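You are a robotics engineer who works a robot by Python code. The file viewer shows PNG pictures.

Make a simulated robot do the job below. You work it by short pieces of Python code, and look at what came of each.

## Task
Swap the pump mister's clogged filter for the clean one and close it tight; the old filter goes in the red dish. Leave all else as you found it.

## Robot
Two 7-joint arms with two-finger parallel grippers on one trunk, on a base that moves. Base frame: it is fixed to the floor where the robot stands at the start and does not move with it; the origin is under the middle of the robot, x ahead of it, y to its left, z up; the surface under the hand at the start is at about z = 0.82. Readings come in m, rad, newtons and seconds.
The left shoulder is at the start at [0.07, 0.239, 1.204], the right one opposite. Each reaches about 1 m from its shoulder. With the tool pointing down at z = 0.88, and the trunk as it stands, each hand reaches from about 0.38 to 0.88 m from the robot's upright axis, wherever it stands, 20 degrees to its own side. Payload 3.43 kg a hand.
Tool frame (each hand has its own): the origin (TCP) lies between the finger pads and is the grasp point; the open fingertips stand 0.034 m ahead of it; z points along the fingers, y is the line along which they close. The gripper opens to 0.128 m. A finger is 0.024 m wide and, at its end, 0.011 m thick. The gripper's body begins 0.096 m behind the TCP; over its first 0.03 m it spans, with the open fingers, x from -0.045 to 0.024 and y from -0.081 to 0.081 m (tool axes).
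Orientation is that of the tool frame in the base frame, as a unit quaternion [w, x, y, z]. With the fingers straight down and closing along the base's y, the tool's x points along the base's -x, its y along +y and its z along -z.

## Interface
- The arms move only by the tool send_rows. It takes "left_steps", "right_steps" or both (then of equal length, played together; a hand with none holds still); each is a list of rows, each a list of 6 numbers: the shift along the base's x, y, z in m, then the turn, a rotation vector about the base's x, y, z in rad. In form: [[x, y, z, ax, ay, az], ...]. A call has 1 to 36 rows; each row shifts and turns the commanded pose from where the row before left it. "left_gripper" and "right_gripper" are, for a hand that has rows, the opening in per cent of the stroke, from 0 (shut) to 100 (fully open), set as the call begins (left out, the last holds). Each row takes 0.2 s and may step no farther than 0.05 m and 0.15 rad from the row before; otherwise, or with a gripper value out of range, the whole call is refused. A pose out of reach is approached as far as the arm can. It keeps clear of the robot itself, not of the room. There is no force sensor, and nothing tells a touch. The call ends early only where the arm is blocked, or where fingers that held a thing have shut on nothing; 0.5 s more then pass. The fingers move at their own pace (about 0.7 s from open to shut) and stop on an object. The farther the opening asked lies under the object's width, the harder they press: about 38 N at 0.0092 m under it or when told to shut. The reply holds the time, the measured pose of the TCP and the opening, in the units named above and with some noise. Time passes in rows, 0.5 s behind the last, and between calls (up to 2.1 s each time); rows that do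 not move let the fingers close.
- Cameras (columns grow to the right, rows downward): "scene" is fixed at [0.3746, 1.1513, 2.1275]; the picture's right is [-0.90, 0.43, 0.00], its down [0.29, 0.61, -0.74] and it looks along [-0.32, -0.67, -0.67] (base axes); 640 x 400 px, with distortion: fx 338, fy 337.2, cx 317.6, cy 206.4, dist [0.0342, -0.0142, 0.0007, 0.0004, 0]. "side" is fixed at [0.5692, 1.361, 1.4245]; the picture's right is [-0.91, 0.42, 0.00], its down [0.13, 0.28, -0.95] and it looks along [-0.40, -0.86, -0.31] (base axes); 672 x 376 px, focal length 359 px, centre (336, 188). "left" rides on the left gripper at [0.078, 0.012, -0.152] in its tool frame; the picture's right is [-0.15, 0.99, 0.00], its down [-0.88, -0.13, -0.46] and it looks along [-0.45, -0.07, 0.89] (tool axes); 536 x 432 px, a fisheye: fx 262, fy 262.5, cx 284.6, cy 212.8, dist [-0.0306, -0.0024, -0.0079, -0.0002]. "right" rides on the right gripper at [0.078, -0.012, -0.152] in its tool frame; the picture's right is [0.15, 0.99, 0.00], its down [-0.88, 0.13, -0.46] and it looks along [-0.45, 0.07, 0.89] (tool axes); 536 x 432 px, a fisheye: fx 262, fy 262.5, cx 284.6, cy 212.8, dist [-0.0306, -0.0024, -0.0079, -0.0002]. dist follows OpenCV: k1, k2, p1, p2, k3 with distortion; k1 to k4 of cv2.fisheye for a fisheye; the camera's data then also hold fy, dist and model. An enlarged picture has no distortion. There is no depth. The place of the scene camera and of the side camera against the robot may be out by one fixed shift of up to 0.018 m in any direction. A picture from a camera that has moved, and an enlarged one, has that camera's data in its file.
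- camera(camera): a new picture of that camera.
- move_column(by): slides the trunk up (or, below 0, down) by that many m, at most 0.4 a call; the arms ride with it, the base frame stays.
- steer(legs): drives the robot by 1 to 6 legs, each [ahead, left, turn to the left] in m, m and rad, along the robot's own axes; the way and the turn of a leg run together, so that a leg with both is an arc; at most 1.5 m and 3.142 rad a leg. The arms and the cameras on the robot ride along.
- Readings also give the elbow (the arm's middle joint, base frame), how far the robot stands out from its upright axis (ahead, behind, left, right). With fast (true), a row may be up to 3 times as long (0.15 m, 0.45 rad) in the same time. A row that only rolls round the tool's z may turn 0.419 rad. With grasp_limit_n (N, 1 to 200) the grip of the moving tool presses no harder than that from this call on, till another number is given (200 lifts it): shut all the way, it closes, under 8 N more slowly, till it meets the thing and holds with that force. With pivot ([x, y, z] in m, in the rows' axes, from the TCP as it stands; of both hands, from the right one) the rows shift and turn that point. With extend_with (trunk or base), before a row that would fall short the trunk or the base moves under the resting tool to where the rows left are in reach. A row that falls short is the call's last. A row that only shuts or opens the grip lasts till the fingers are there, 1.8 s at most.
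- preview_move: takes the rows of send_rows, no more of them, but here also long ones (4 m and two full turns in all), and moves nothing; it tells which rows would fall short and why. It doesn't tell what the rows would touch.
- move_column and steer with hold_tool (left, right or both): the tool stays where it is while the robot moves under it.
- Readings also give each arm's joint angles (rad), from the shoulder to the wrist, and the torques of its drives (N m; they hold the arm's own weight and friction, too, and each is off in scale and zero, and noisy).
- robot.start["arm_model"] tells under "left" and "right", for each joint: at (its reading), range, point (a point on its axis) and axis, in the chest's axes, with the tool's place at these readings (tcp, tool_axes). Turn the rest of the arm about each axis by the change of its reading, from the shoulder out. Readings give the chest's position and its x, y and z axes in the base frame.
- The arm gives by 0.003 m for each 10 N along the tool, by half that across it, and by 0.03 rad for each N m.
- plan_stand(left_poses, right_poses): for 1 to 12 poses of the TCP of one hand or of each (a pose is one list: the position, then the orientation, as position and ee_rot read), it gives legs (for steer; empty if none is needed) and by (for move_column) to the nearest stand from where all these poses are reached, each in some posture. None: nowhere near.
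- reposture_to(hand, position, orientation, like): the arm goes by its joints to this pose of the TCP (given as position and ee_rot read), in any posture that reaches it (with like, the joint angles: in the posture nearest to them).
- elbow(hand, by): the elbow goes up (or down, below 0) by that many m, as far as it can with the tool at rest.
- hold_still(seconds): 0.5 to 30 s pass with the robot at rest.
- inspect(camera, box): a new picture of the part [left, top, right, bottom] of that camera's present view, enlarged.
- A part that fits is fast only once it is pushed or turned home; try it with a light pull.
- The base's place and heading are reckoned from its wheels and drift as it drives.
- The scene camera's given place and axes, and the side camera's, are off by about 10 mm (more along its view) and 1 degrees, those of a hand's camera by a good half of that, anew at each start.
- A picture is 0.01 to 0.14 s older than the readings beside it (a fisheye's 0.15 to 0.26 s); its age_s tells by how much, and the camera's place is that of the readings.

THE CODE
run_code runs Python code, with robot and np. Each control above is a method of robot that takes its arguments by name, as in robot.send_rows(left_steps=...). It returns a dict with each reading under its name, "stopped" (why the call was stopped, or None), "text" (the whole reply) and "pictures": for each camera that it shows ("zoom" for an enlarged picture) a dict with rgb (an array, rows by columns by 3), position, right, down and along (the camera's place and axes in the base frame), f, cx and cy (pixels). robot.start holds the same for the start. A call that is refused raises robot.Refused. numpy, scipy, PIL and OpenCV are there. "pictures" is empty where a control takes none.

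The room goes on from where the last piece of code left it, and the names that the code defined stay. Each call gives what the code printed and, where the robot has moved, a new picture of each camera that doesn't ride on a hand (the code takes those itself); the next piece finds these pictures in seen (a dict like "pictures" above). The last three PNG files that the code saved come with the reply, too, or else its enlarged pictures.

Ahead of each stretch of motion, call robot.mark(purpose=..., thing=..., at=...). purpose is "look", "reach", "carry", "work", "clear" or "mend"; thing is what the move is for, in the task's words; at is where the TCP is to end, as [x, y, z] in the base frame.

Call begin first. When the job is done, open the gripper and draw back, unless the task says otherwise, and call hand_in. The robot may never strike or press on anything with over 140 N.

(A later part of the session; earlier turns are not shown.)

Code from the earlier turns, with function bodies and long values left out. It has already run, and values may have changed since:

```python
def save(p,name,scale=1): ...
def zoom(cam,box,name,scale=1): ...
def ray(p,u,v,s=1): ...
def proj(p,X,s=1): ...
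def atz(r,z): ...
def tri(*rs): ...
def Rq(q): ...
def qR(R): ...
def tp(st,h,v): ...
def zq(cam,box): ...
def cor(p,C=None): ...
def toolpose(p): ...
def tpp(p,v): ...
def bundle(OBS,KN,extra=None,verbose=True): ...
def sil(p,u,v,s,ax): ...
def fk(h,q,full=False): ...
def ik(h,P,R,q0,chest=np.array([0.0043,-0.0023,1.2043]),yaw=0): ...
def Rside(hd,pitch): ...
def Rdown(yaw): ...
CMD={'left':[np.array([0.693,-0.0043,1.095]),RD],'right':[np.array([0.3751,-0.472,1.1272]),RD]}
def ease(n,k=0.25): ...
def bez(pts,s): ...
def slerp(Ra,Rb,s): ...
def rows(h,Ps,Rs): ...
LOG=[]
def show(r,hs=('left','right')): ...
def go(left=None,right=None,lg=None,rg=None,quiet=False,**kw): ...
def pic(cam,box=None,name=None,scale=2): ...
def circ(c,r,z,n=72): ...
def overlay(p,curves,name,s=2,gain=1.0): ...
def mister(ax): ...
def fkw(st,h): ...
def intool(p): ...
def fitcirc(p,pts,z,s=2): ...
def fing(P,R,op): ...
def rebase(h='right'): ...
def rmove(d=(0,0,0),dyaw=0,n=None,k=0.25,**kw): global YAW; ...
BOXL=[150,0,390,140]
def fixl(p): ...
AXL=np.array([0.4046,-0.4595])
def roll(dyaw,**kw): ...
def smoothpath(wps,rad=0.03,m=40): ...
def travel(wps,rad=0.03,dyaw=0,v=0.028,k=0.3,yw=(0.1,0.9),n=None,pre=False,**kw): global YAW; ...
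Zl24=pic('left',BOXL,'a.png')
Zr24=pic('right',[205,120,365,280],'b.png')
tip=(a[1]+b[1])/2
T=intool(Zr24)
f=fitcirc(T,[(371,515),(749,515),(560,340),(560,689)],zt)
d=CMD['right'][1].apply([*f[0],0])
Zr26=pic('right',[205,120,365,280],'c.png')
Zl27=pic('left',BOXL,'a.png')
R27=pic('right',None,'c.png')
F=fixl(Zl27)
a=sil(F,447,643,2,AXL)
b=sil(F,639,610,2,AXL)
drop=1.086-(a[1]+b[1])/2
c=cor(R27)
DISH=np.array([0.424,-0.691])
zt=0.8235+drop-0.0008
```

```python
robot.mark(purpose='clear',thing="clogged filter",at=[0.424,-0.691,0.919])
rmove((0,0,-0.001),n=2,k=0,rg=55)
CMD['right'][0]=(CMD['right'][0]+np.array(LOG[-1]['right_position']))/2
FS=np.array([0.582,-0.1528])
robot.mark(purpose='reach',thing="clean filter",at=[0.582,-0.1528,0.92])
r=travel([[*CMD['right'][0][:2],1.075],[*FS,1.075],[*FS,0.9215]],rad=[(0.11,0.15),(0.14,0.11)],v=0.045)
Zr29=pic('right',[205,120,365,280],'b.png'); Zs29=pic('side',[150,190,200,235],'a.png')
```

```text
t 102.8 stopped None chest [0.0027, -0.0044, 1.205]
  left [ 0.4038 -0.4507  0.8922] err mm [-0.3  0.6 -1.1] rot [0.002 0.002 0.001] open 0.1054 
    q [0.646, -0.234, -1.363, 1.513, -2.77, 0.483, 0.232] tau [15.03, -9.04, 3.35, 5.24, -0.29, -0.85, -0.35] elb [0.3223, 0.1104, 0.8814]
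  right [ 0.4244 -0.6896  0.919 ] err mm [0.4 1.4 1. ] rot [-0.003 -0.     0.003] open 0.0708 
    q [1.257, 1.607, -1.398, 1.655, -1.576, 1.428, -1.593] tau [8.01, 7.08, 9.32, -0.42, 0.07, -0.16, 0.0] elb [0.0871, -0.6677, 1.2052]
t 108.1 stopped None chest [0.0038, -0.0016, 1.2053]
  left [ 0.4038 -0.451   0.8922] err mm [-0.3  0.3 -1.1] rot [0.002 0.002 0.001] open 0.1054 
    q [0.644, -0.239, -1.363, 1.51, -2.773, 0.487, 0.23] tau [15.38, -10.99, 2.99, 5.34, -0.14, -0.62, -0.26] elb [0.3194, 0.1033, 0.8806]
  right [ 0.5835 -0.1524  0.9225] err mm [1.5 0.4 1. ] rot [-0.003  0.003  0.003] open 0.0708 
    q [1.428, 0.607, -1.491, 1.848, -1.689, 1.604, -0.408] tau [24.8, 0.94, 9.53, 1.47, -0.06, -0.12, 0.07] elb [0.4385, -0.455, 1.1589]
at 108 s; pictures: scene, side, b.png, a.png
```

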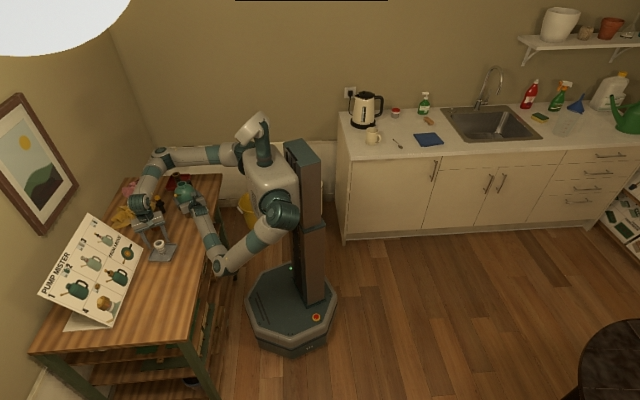

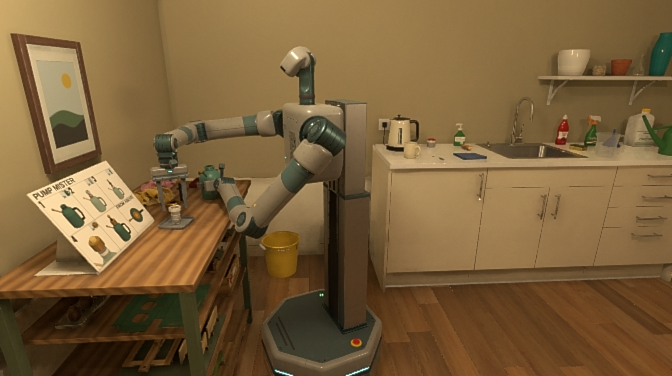

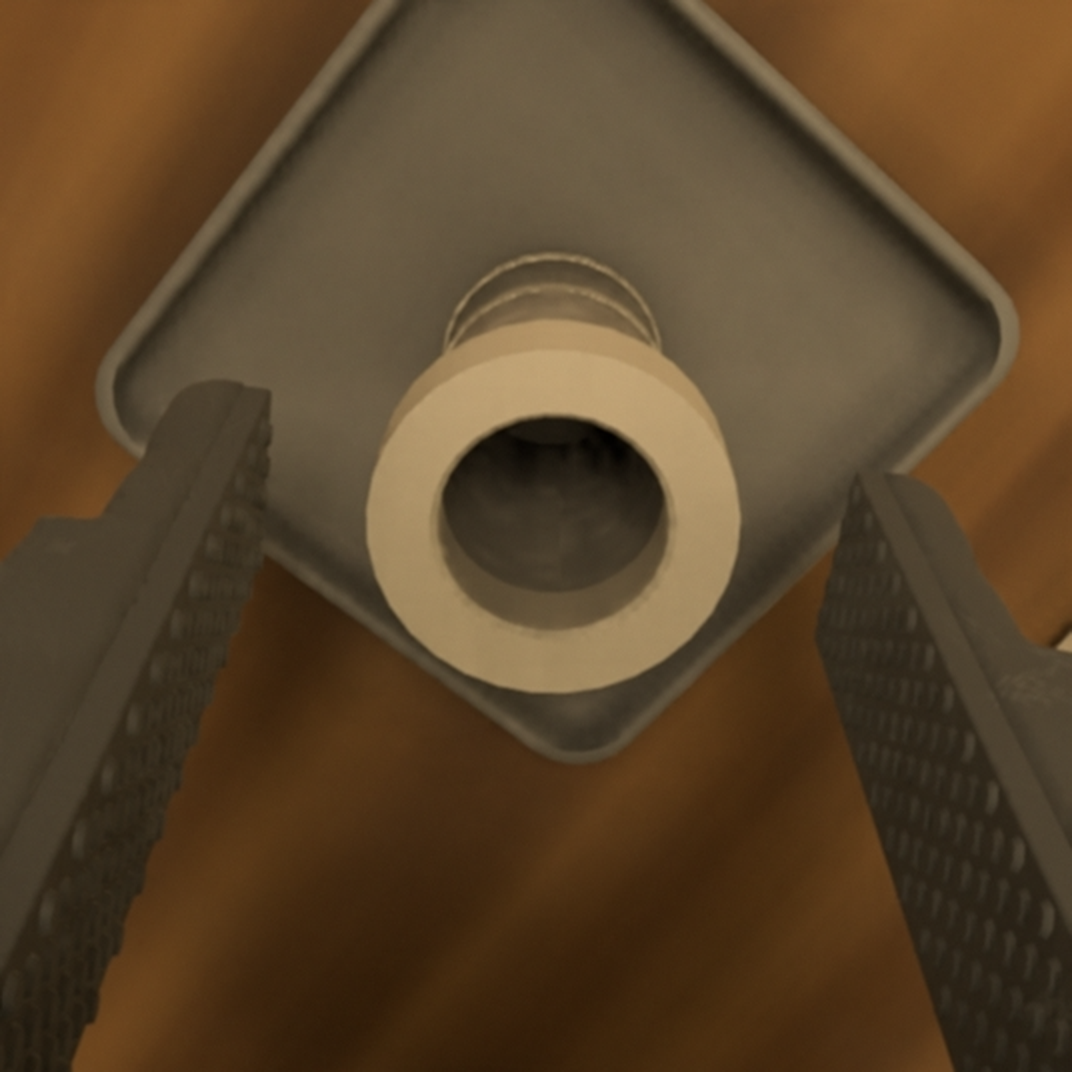

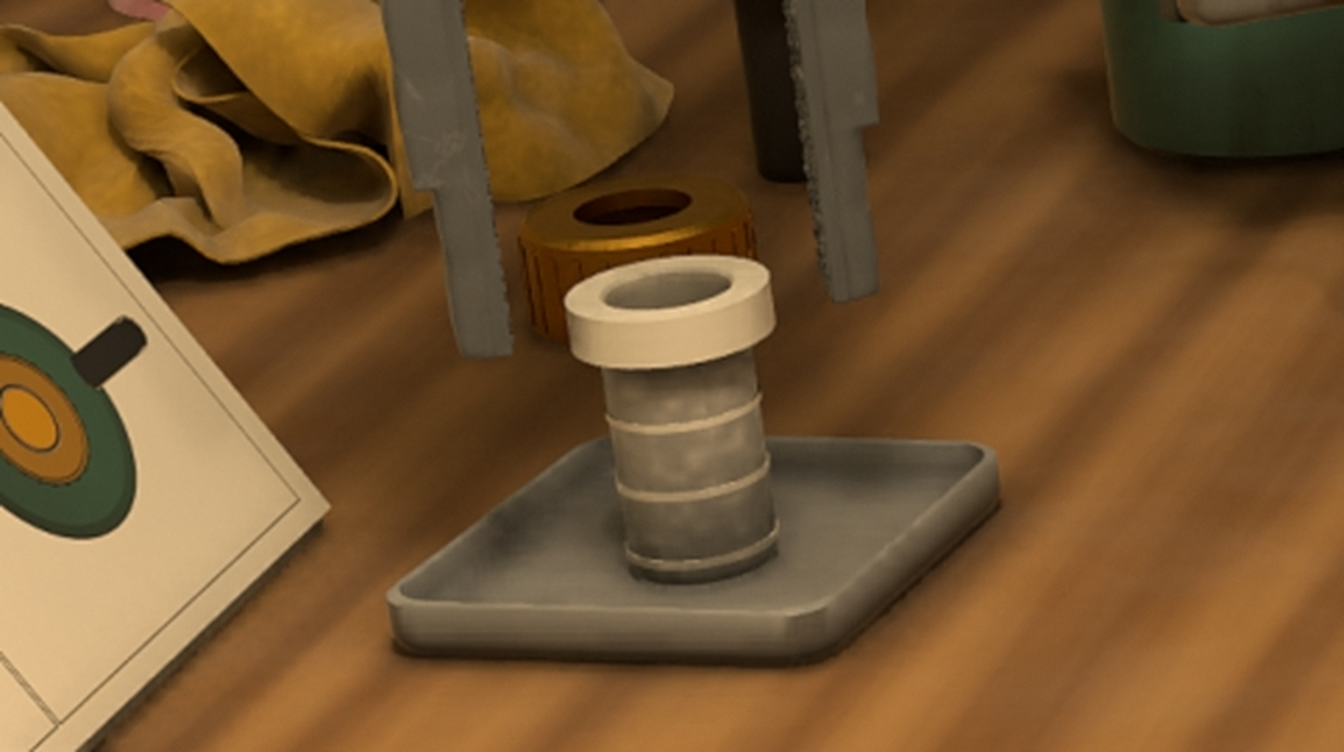

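```python
from scipy.optimize import brentq
def fitr(p,pts,r,lo=-0.06,hi=0.16):
    def g(z):
        c=cor(p); X=np.array([atz(ray(c,u,v,2),z) for u,v in pts])[:,:2]
        A=np.c_[2*X,np.ones(len(X))]; k=np.linalg.lstsq(A,(X**2).sum(1),rcond=None)[0]; return k[:2],np.sqrt(k[2]+k[:2]@k[:2])
    z=brentq(lambda z:g(z)[1]-r,lo,hi); return np.array([*g(z)[0],z])
old=fitr(intool(Zr26),[(363,547),(747,547),(555,371),(555,723)],0.0228); new=fitr(intool(Zr29),[(366,521),(741,521),(553.5,350),(553.5,693)],0.0228); print(old,new)
d=CMD['right'][1].apply(new-old-[0,0,0.001]); print(d); assert np.abs(d).max()<0.007
rebase()
rmove(d,n=2,k=0,rg=45,quiet=True)
rmove(n=1,rg=0)
Zr30=pic('right',[205,120,365,280],'c.png')
assert 0.042<LOG[-1]['right_opening']<0.047
CMD['right'][0]=(CMD['right'][0]+np.array(LOG[-1]['right_position']))/2
RA=np.array([0.405,-0.4605])
robot.mark(purpose='carry',thing="clean filter",at=[0.405,-0.4605,1.014])
r=travel([[*CMD['right'][0][:2],1.115],[0.50,-0.43,1.12],[*RA,1.11],[*RA,1.083]],rad=[(0.16,0.12),(0.1,0.05),(0.04,0.02)],v=0.035)
Zl31=pic('left',BOXL,'a.png'); Zr31=pic('right',[205,120,365,280],'b.png')
```

```text
[-0.0005  0.0002  0.0236] [ 0.     -0.      0.0301]
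[-0.0002  0.0005 -0.0055]
t 109.8 stopped None chest [0.0038, -0.0016, 1.2053]
  left [ 0.4038 -0.4509  0.8922] err mm [-0.3  0.4 -1.1] rot [0.002 0.002 0.001] open 0.1054 
    q [0.644, -0.237, -1.363, 1.51, -2.773, 0.487, 0.23] tau [14.2, -9.3, 3.84, 4.68, -0.73, -0.44, -0.13] elb [0.3195, 0.1092, 0.8845]
  right [ 0.5823 -0.1519  0.9172] err mm [-1.  -0.   0.2] rot [0.001 0.004 0.001] open 0.0448 
    q [1.417, 0.607, -1.492, 1.847, -1.695, 1.597, -0.41] tau [24.86, 0.58, 9.61, 0.98, 0.04, -0.01, 0.0] elb [0.4353, -0.4586, 1.1492]
t 114.8 stopped None chest [0.0026, -0.0029, 1.2054]
  left [ 0.4038 -0.4508  0.8922] err mm [-0.3  0.5 -1.1] rot [0.002 0.002 0.001] open 0.1054 
    q [0.644, -0.236, -1.363, 1.51, -2.77, 0.483, 0.23] tau [15.11, -9.65, 4.4, 4.32, -0.58, -0.95, -0.19] elb [0.3189, 0.1107, 0.8819]
  right [ 0.4043 -0.4608  1.0837] err mm [-0.7 -0.3  0.7] rot [-0.     0.003  0.001] open 0.0448 
    q [1.759, 1.456, -1.415, 2.203, -1.347, 1.834, -0.864] tau [10.05, -4.0, 8.26, -0.95, -0.05, -0.1, -0.01] elb [0.1486, -0.6632, 1.2269]
at 115 s; pictures: scene, side, c.png, a.png, b.png
```

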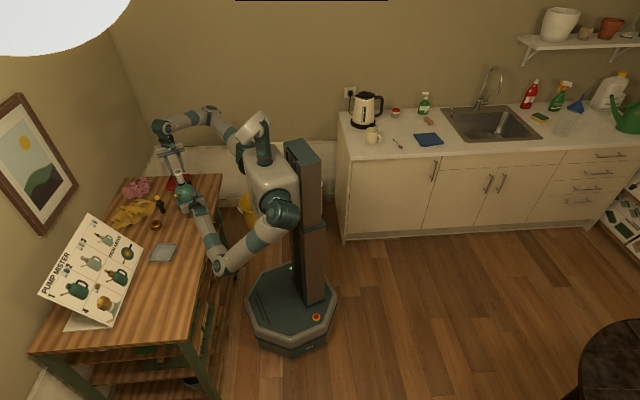

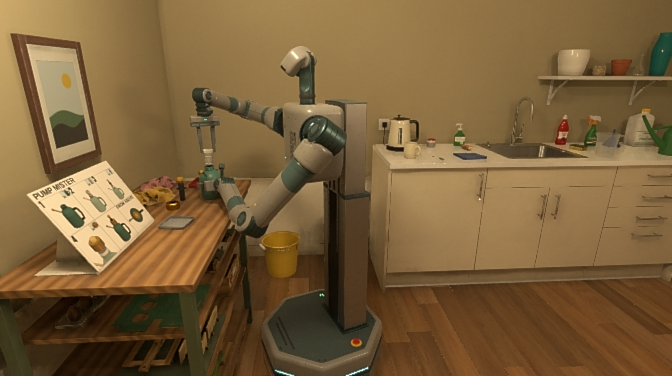

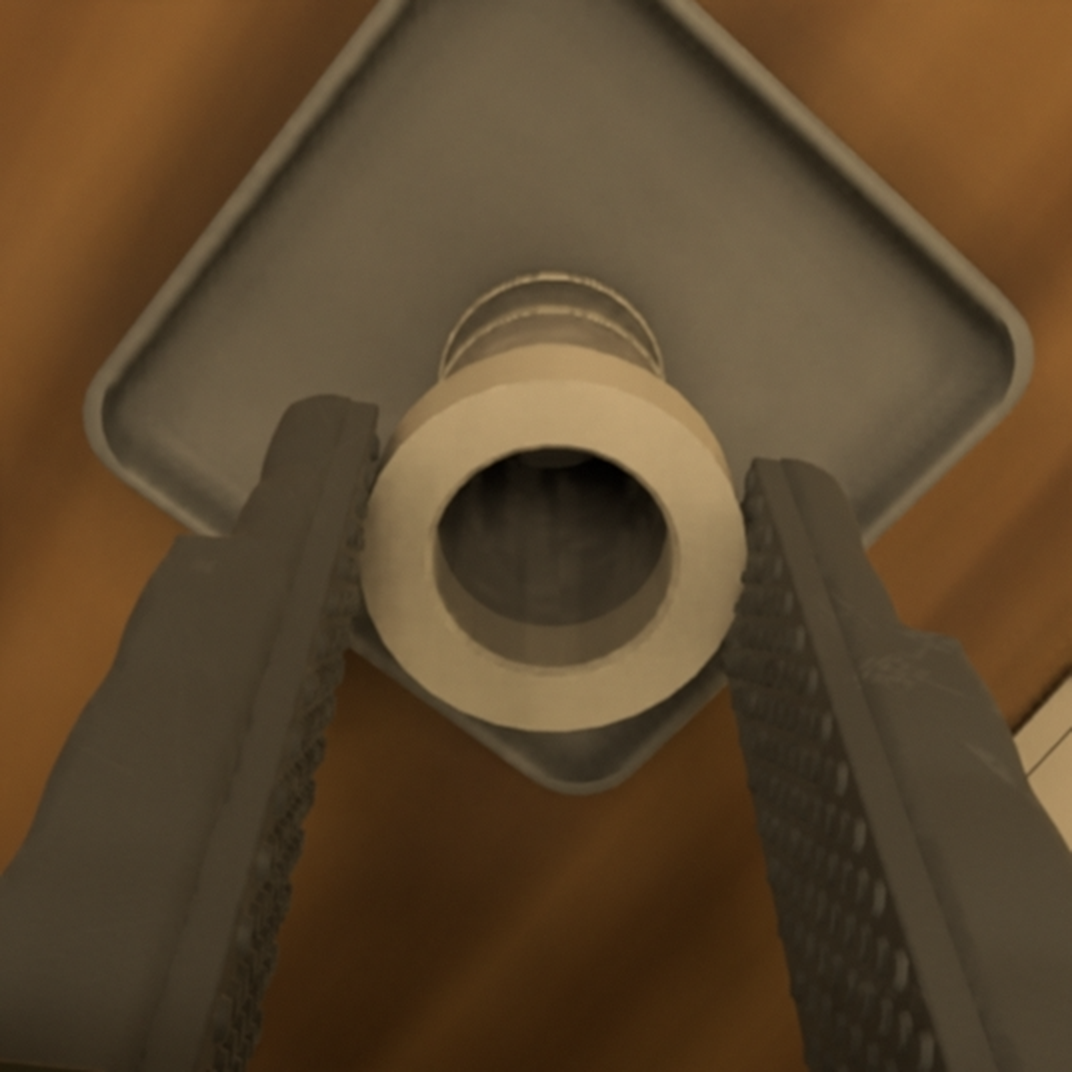

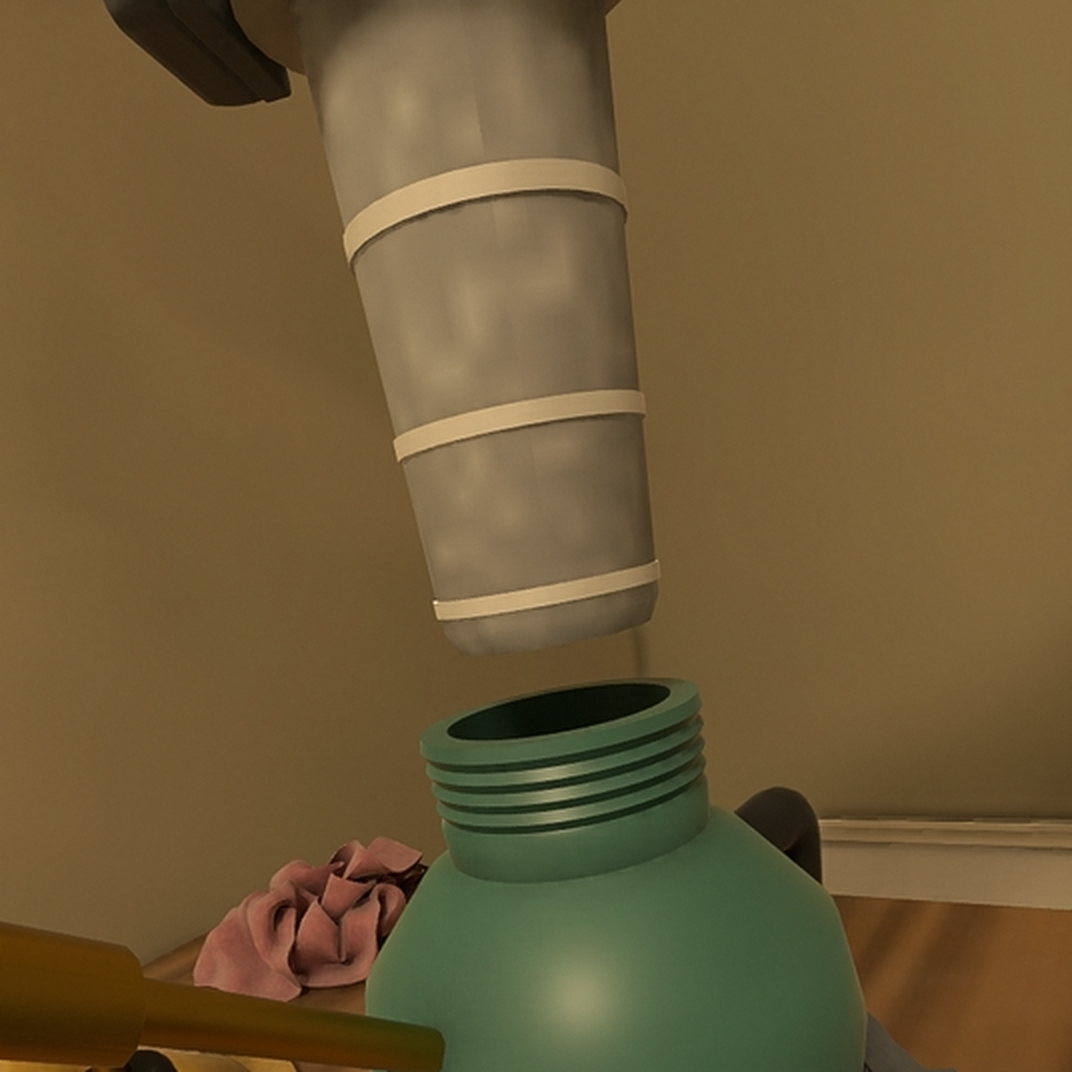

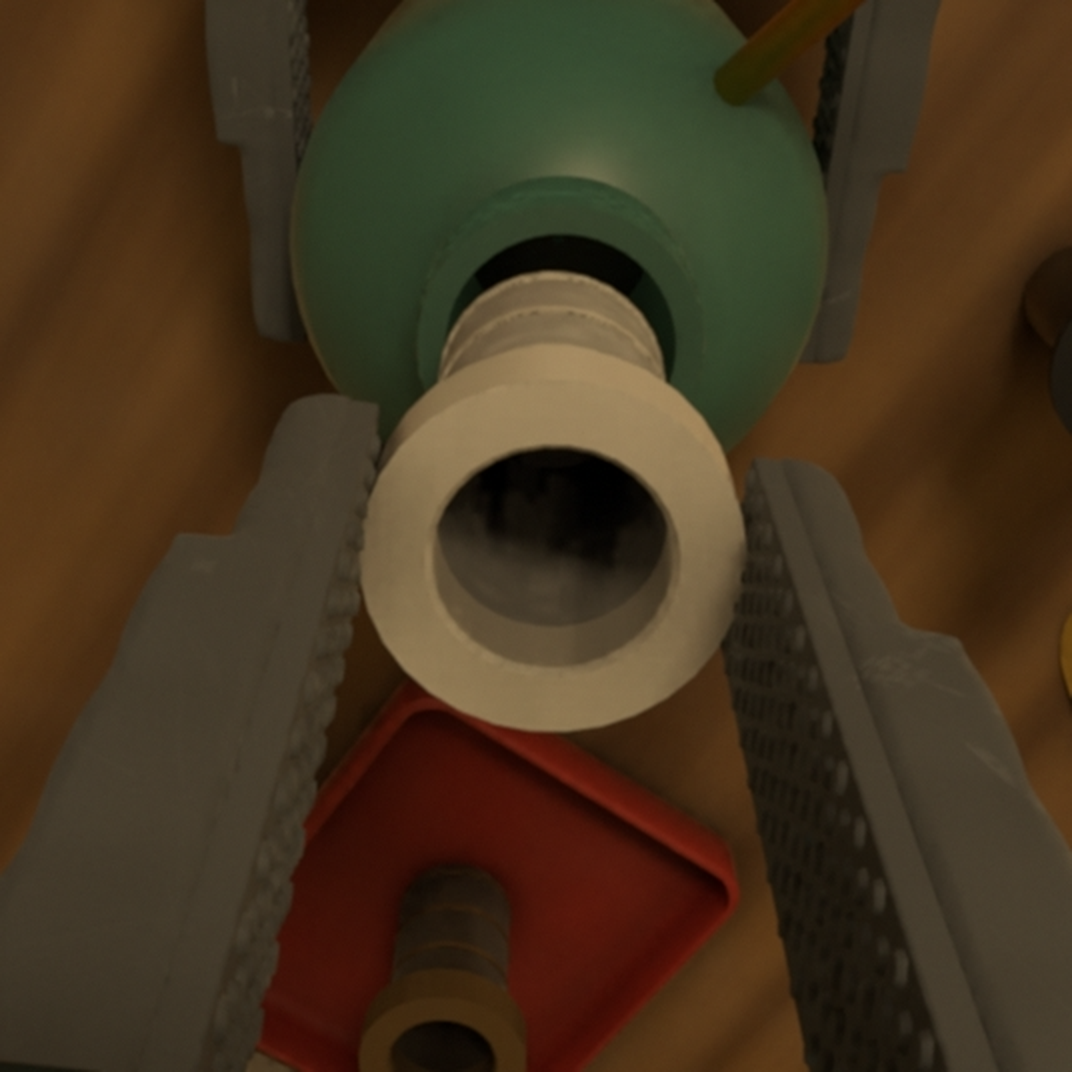

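```python
P0,Rr=CMD['right']; d=np.array([0.0014,0.0,0])
r=go(right=([P0+d*0.8+[0,0,-0.002],P0+d+[0,0,-0.005],P0+d+[0,0,-0.009],P0+d+[0,0,-0.014],P0+d+[0,0,-0.019]],[Rr]*5))
Zl32=pic('left',BOXL,'a.png'); Zr32=pic('right',[205,120,365,280],'b.png')
```

```text
t 116.3 stopped None chest [0.0026, -0.0029, 1.2054]
  left [ 0.4038 -0.4507  0.8922] err mm [-0.3  0.6 -1.1] rot [0.002 0.002 0.001] open 0.1054 
    q [0.644, -0.236, -1.363, 1.51, -2.77, 0.482, 0.23] tau [14.55, -10.81, 3.71, 3.9, -0.34, -0.65, -0.37] elb [0.3194, 0.1083, 0.8823]
  right [ 0.4053 -0.4601  1.0625] err mm [-1.1  0.4 -1.5] rot [-0.     0.003  0.001] open 0.0448 
    q [1.721, 1.464, -1.433, 2.213, -1.384, 1.792, -0.871] tau [10.05, -3.89, 8.4, -0.96, -0.01, -0.11, 0.06] elb [0.1452, -0.6635, 1.2213]
at 116 s; pictures: scene, side, a.png, b.png
```

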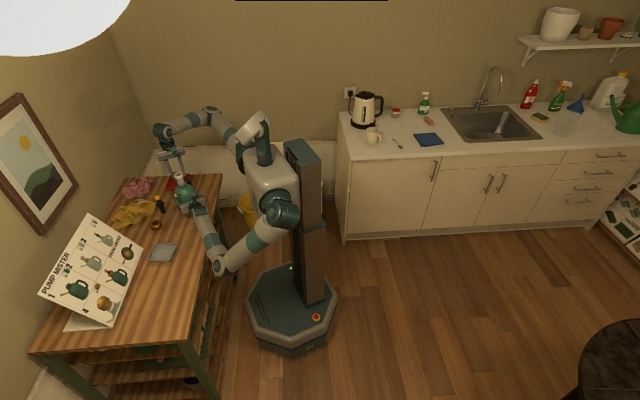

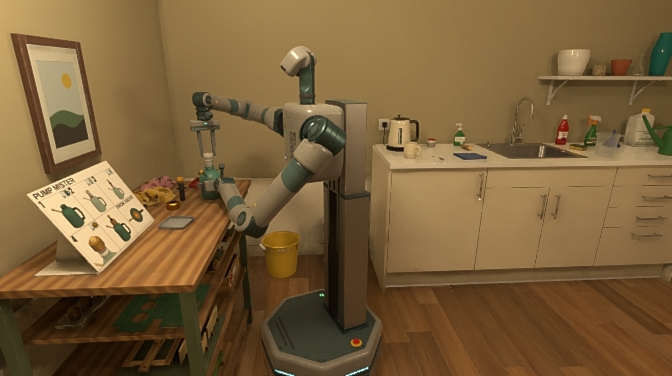

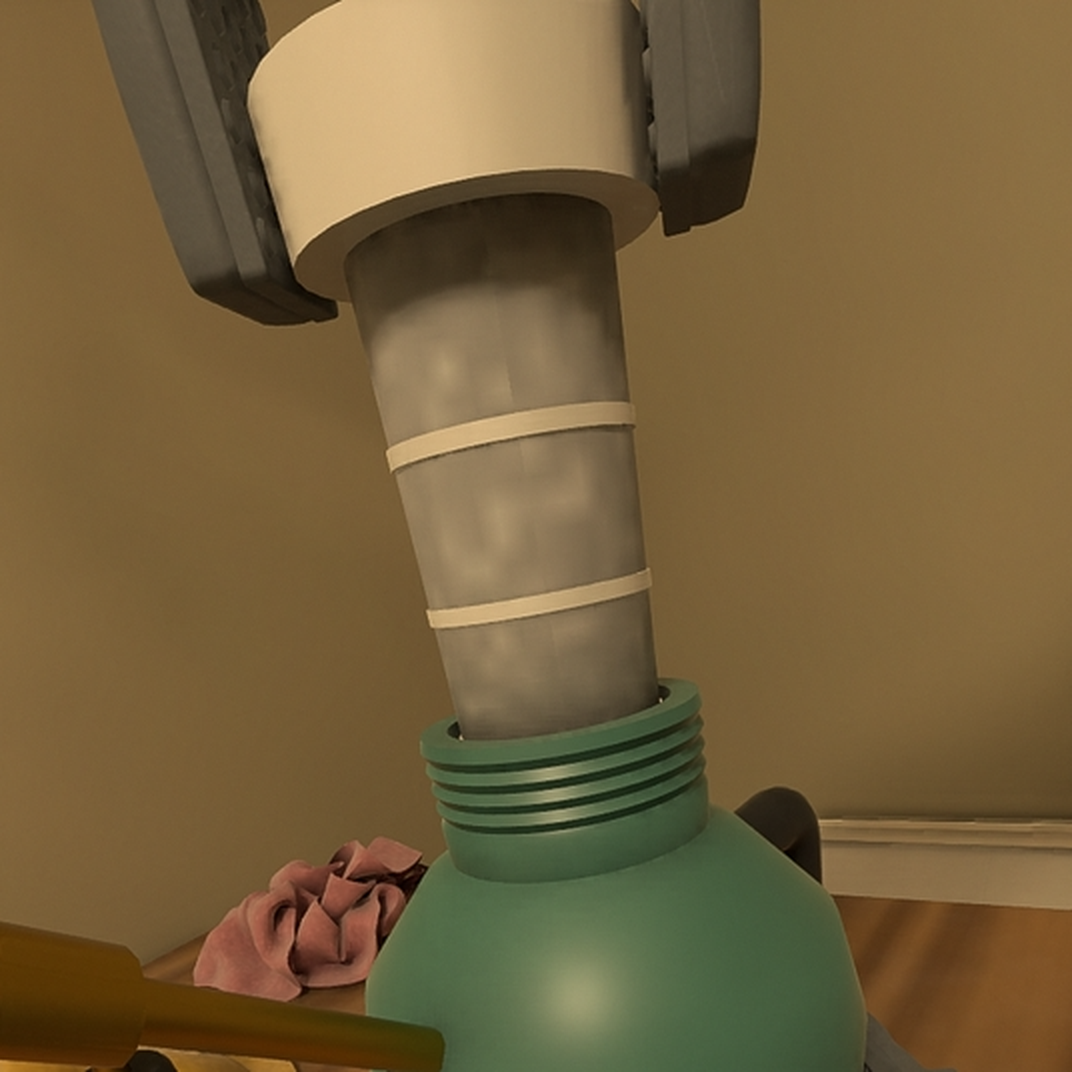

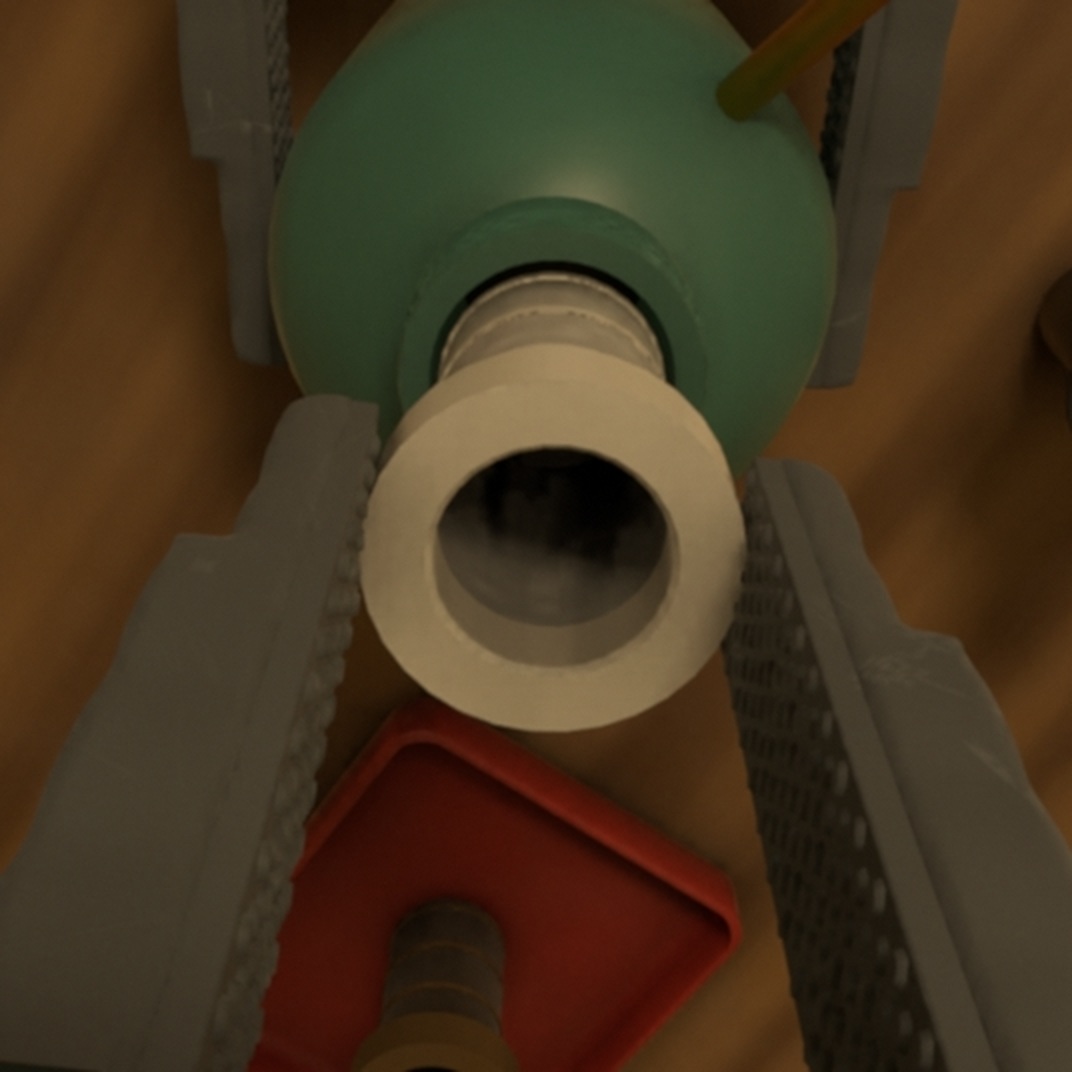

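```python
F=fixl(Zl32); a=sil(F,294,275,2,AXL); b=sil(F,659,205,2,AXL); print(a,b, sil(F,428,619,2,AXL),sil(F,651,578,2,AXL))
dz=(a[1]+b[1])/2-0.9782; print(dz); assert 0.047<dz<0.055
r=rmove((0,0,-dz-0.0005),n=10,k=0.35)
Zl33=pic('left',BOXL,'a.png'); Zr33=pic('right',[205,120,365,280],'b.png')
```

```text
(0.0226, 1.0282) (0.022, 1.0283) (0.0173, 0.9932) (0.0169, 0.9932)
0.05004999999999993
t 118.5 stopped None chest [0.0025, -0.0027, 1.2055]
  left [ 0.4038 -0.4507  0.8922] err mm [-0.3  0.6 -1.1] rot [ 0.002  0.002 -0.001] open 0.1054 
    q [0.644, -0.236, -1.363, 1.51, -2.77, 0.482, 0.23] tau [16.67, -9.81, 3.82, 4.42, -0.55, -0.66, -0.4] elb [0.3194, 0.1083, 0.8823]
  right [ 0.407  -0.4601  1.0151] err mm [0.6 0.4 1.6] rot [-0.001  0.001  0.001] open 0.0448 
    q [1.623, 1.485, -1.48, 2.241, -1.482, 1.679, -0.883] tau [8.13, -0.89, 7.19, -0.12, 0.32, 0.28, -0.03] elb [0.1388, -0.6662, 1.213]
at 118 s; pictures: scene, side, a.png, b.png
```

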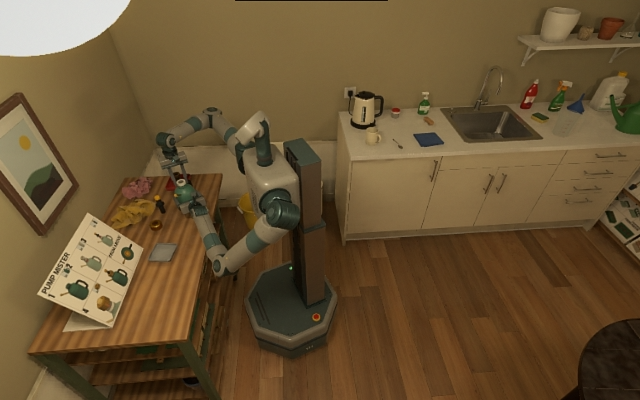

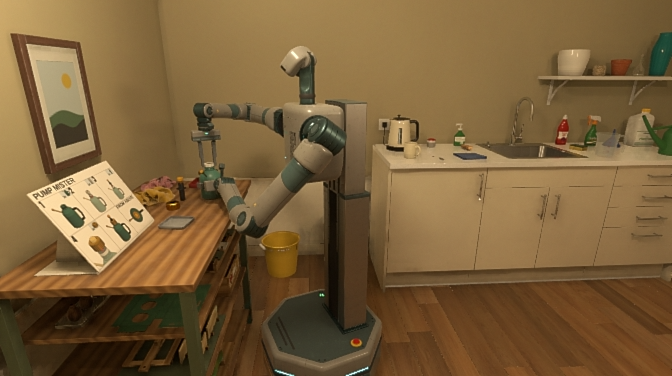

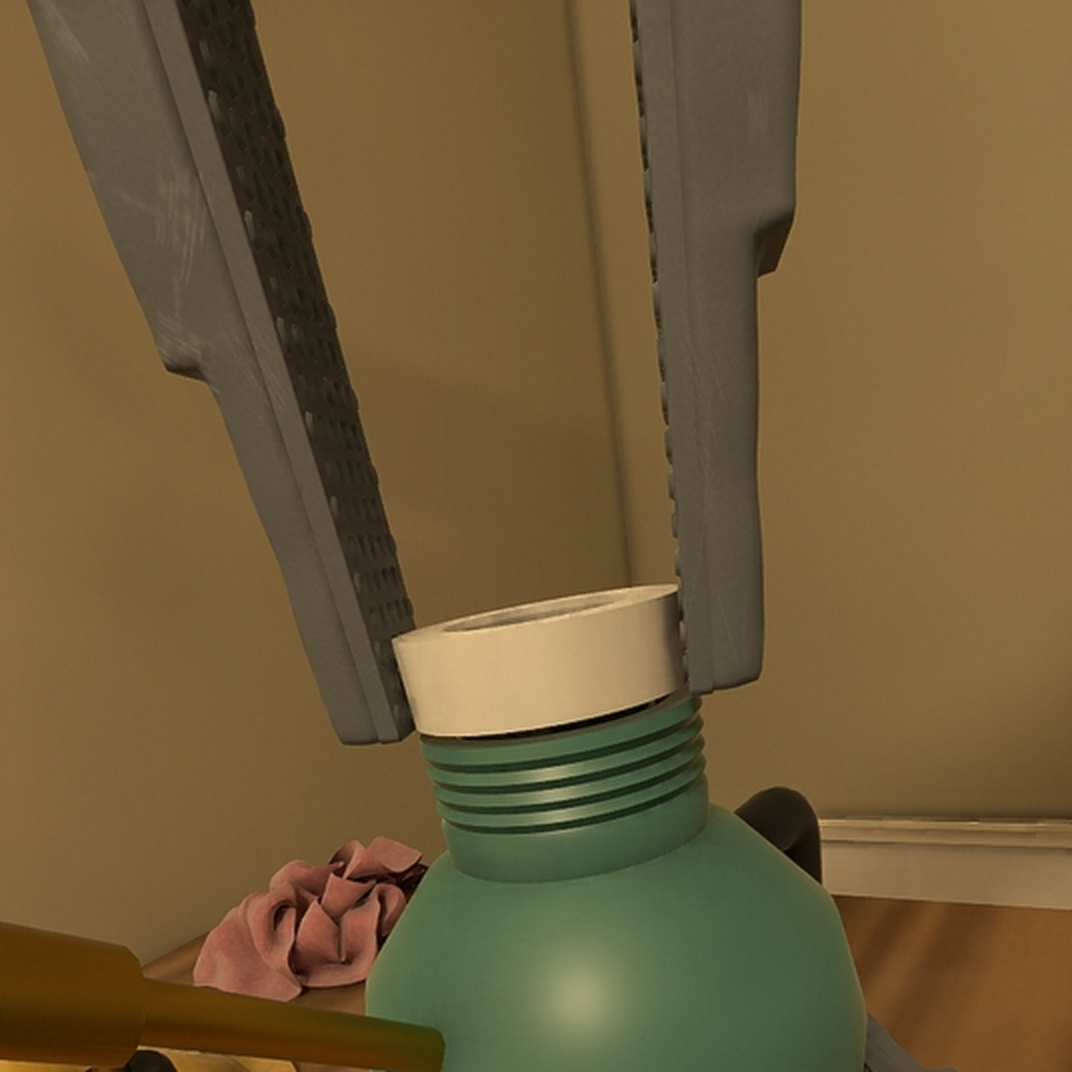

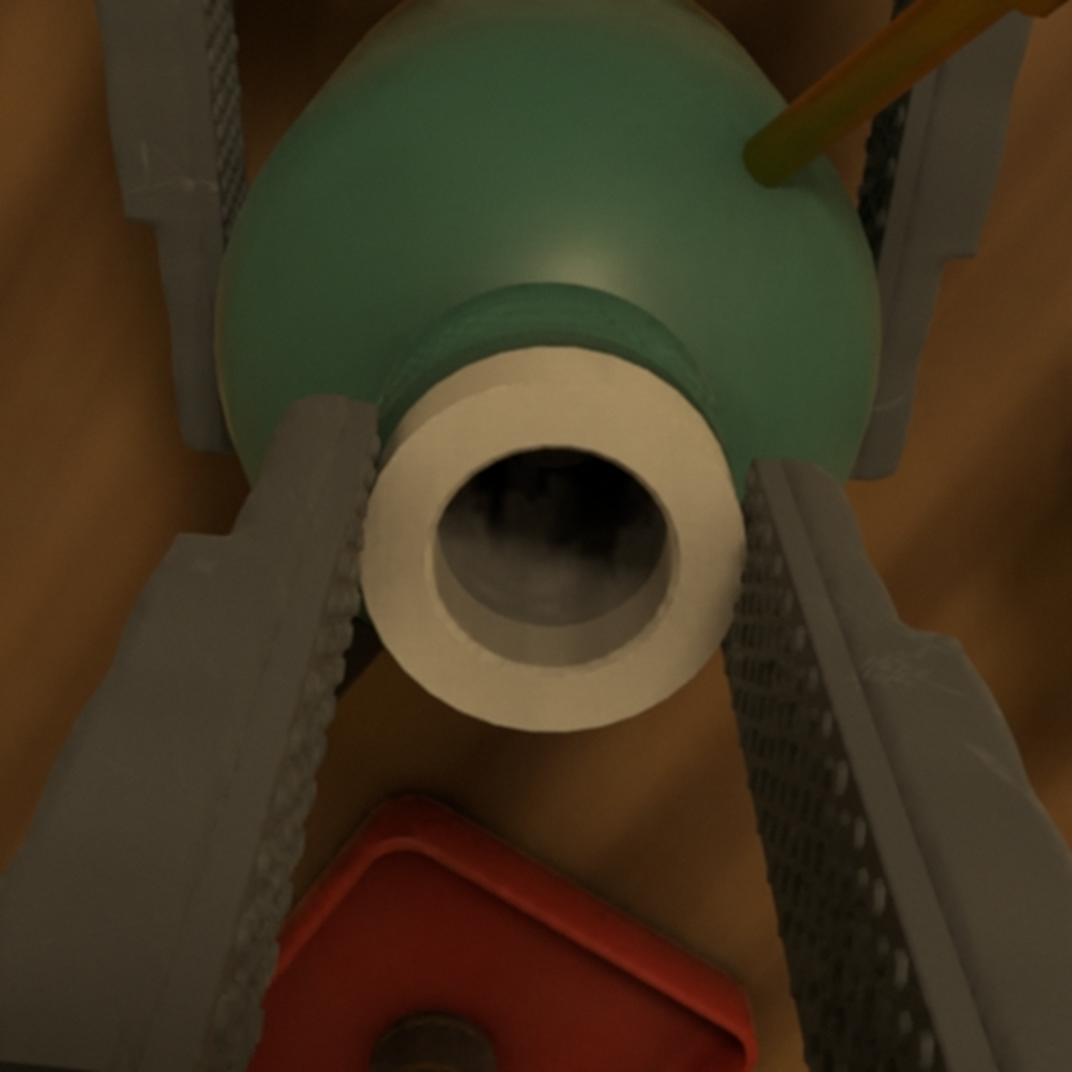

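```python
r=rmove((-0.0012,0,0.0008),n=1,k=0,quiet=True)
robot.mark(purpose='clear',thing="clean filter",at=[0.405,-0.4605,1.014])
r=rmove(n=1,rg=50)
Zl34=pic('left',BOXL,'a.png'); Zr34=pic('right',[205,120,365,280],'b.png')
```

```text
t 119.3 stopped None chest [0.0025, -0.0029, 1.2053]
  left [ 0.4037 -0.4507  0.8922] err mm [-0.4  0.6 -1.1] rot [0.002 0.002 0.001] open 0.1054 
    q [0.644, -0.236, -1.363, 1.51, -2.77, 0.483, 0.23] tau [15.36, -8.56, 4.57, 6.29, -0.62, -0.54, -0.14] elb [0.3194, 0.1095, 0.8834]
  right [ 0.4038 -0.4605  1.013 ] err mm [-1.4  0.  -1.3] rot [ 0.001 -0.001  0.001] open 0.0639 
    q [1.621, 1.489, -1.48, 2.244, -1.482, 1.677, -0.885] tau [9.79, -0.97, 8.71, -0.1, 0.01, -0.13, 0.04] elb [0.1344, -0.6658, 1.2113]
at 119 s; pictures: scene, side, a.png, b.png
```

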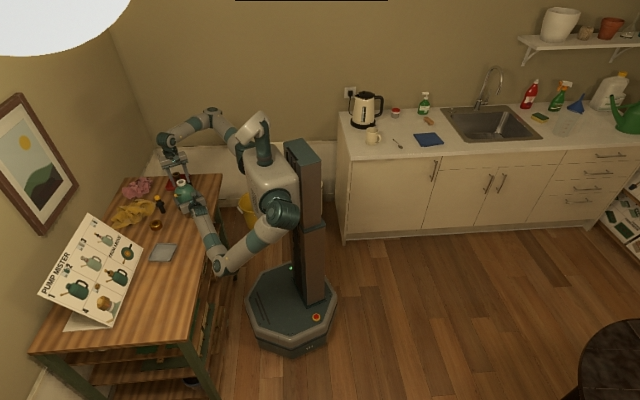

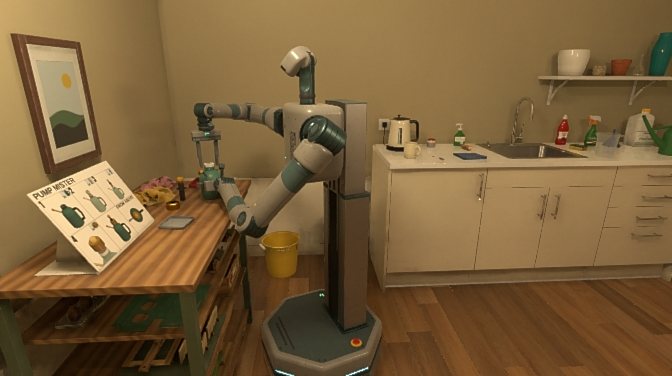

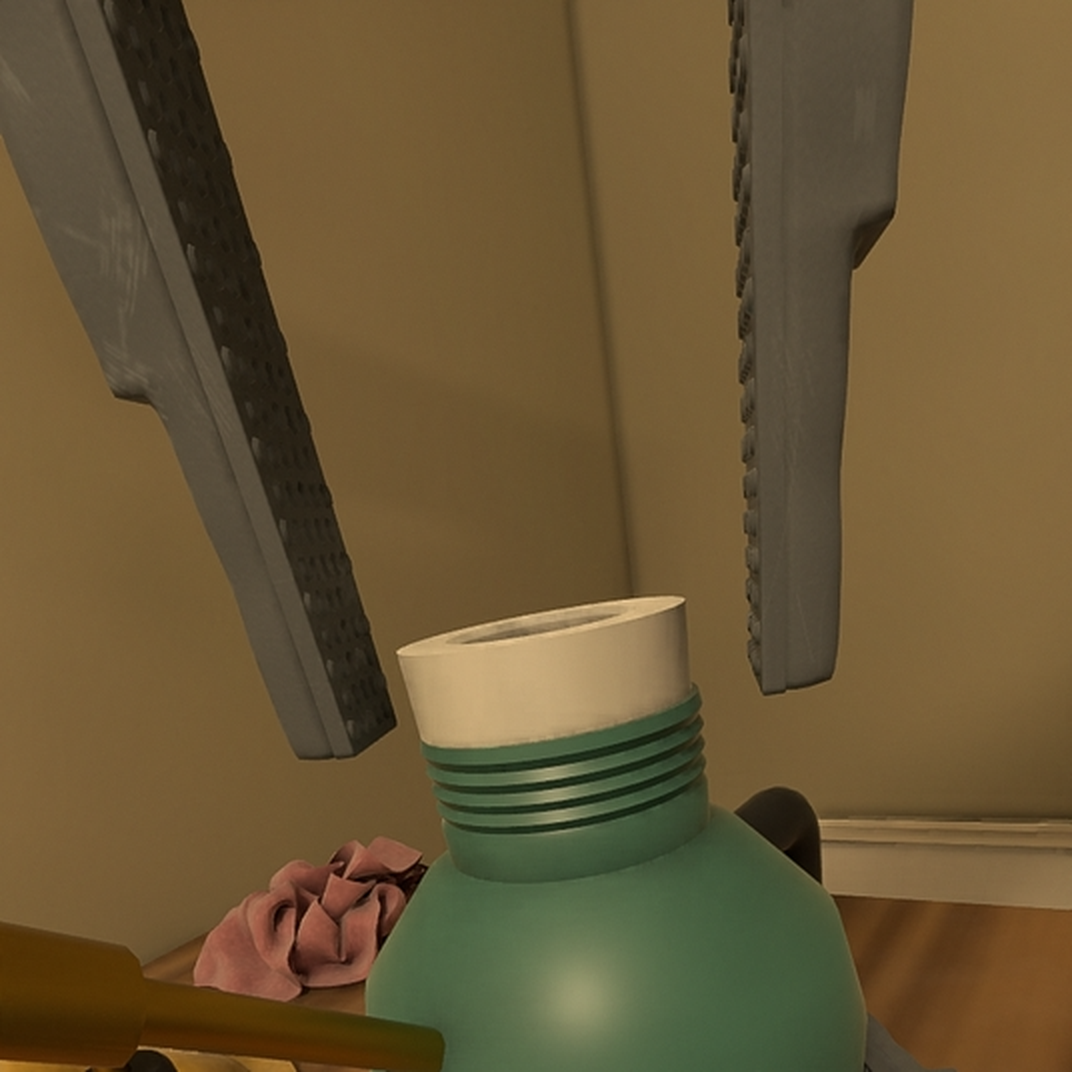

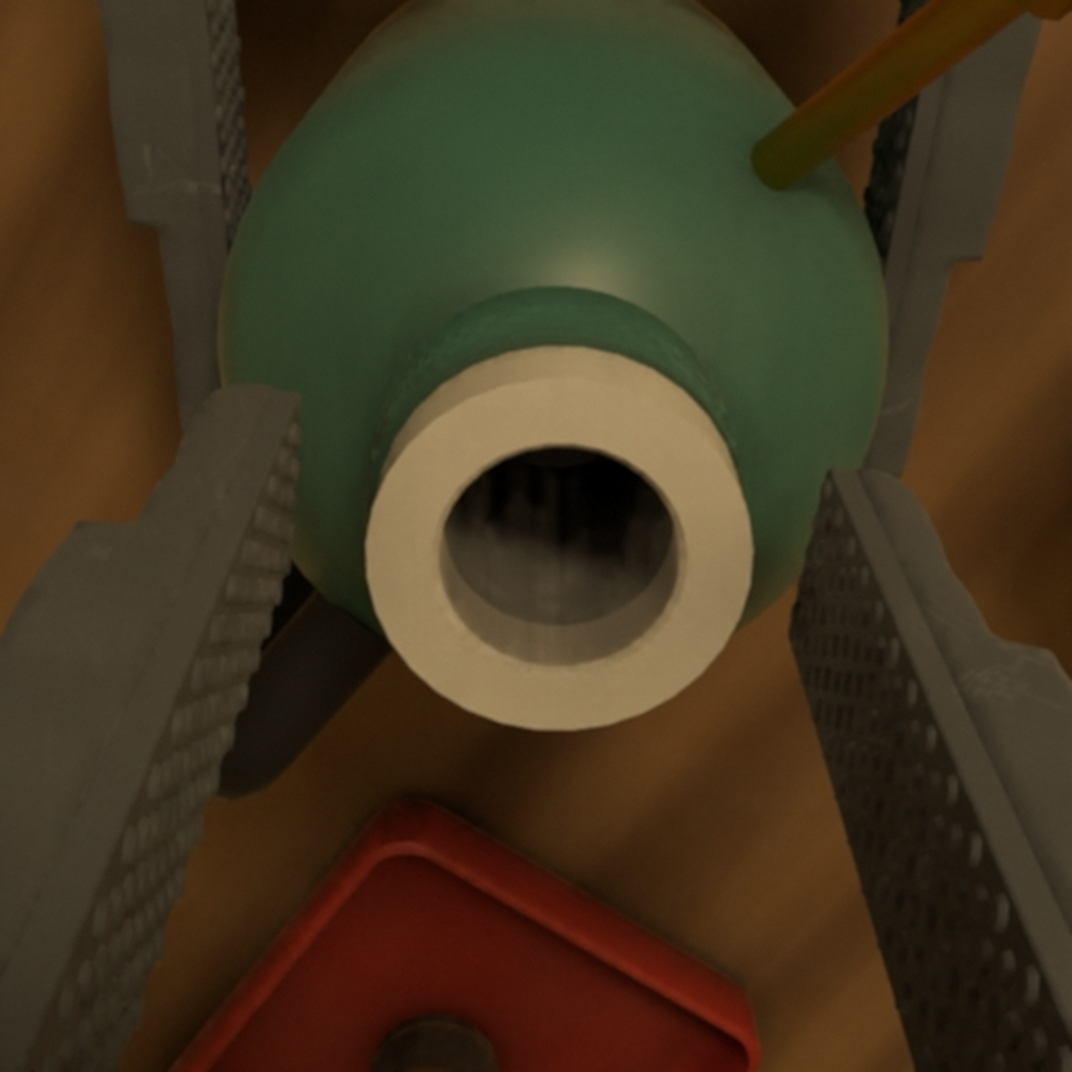

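```python
CMD['right'][0]=(CMD['right'][0]+np.array(LOG[-1]['right_position']))/2
PS=np.array([0.545,-0.4643])
robot.mark(purpose='reach',thing="pump mister's pump",at=[0.545,-0.4643,0.9255])
r=travel([[*CMD['right'][0][:2],1.06],[*PS,1.06],[*PS,0.925]],rad=[(0.028,0.04),(0.06,0.07)],v=0.03)
Zr35=pic('right',[205,120,365,280],'b.png'); Zs35=pic('side',[160,165,215,215],'a.png')
```

```text
t 122.5 stopped None chest [0.0041, -0.0031, 1.2059]
  left [ 0.4038 -0.4507  0.8922] err mm [-0.3  0.6 -1.1] rot [0.002 0.002 0.001] open 0.1054 
    q [0.644, -0.236, -1.363, 1.513, -2.772, 0.487, 0.23] tau [16.27, -10.95, 3.61, 4.72, -0.21, -0.82, -0.36] elb [0.3246, 0.1078, 0.8838]
  right [ 0.5447 -0.463   0.9247] err mm [-0.3  1.3 -0.3] rot [ 0.001 -0.001  0.001] open 0.0639 
    q [1.504, 1.215, -1.6, 1.833, -1.62, 1.487, -1.023] tau [17.13, 0.58, 9.76, 0.12, -0.05, -0.12, 0.06] elb [0.2495, -0.633, 1.1948]
at 123 s; pictures: scene, side, b.png, a.png
```

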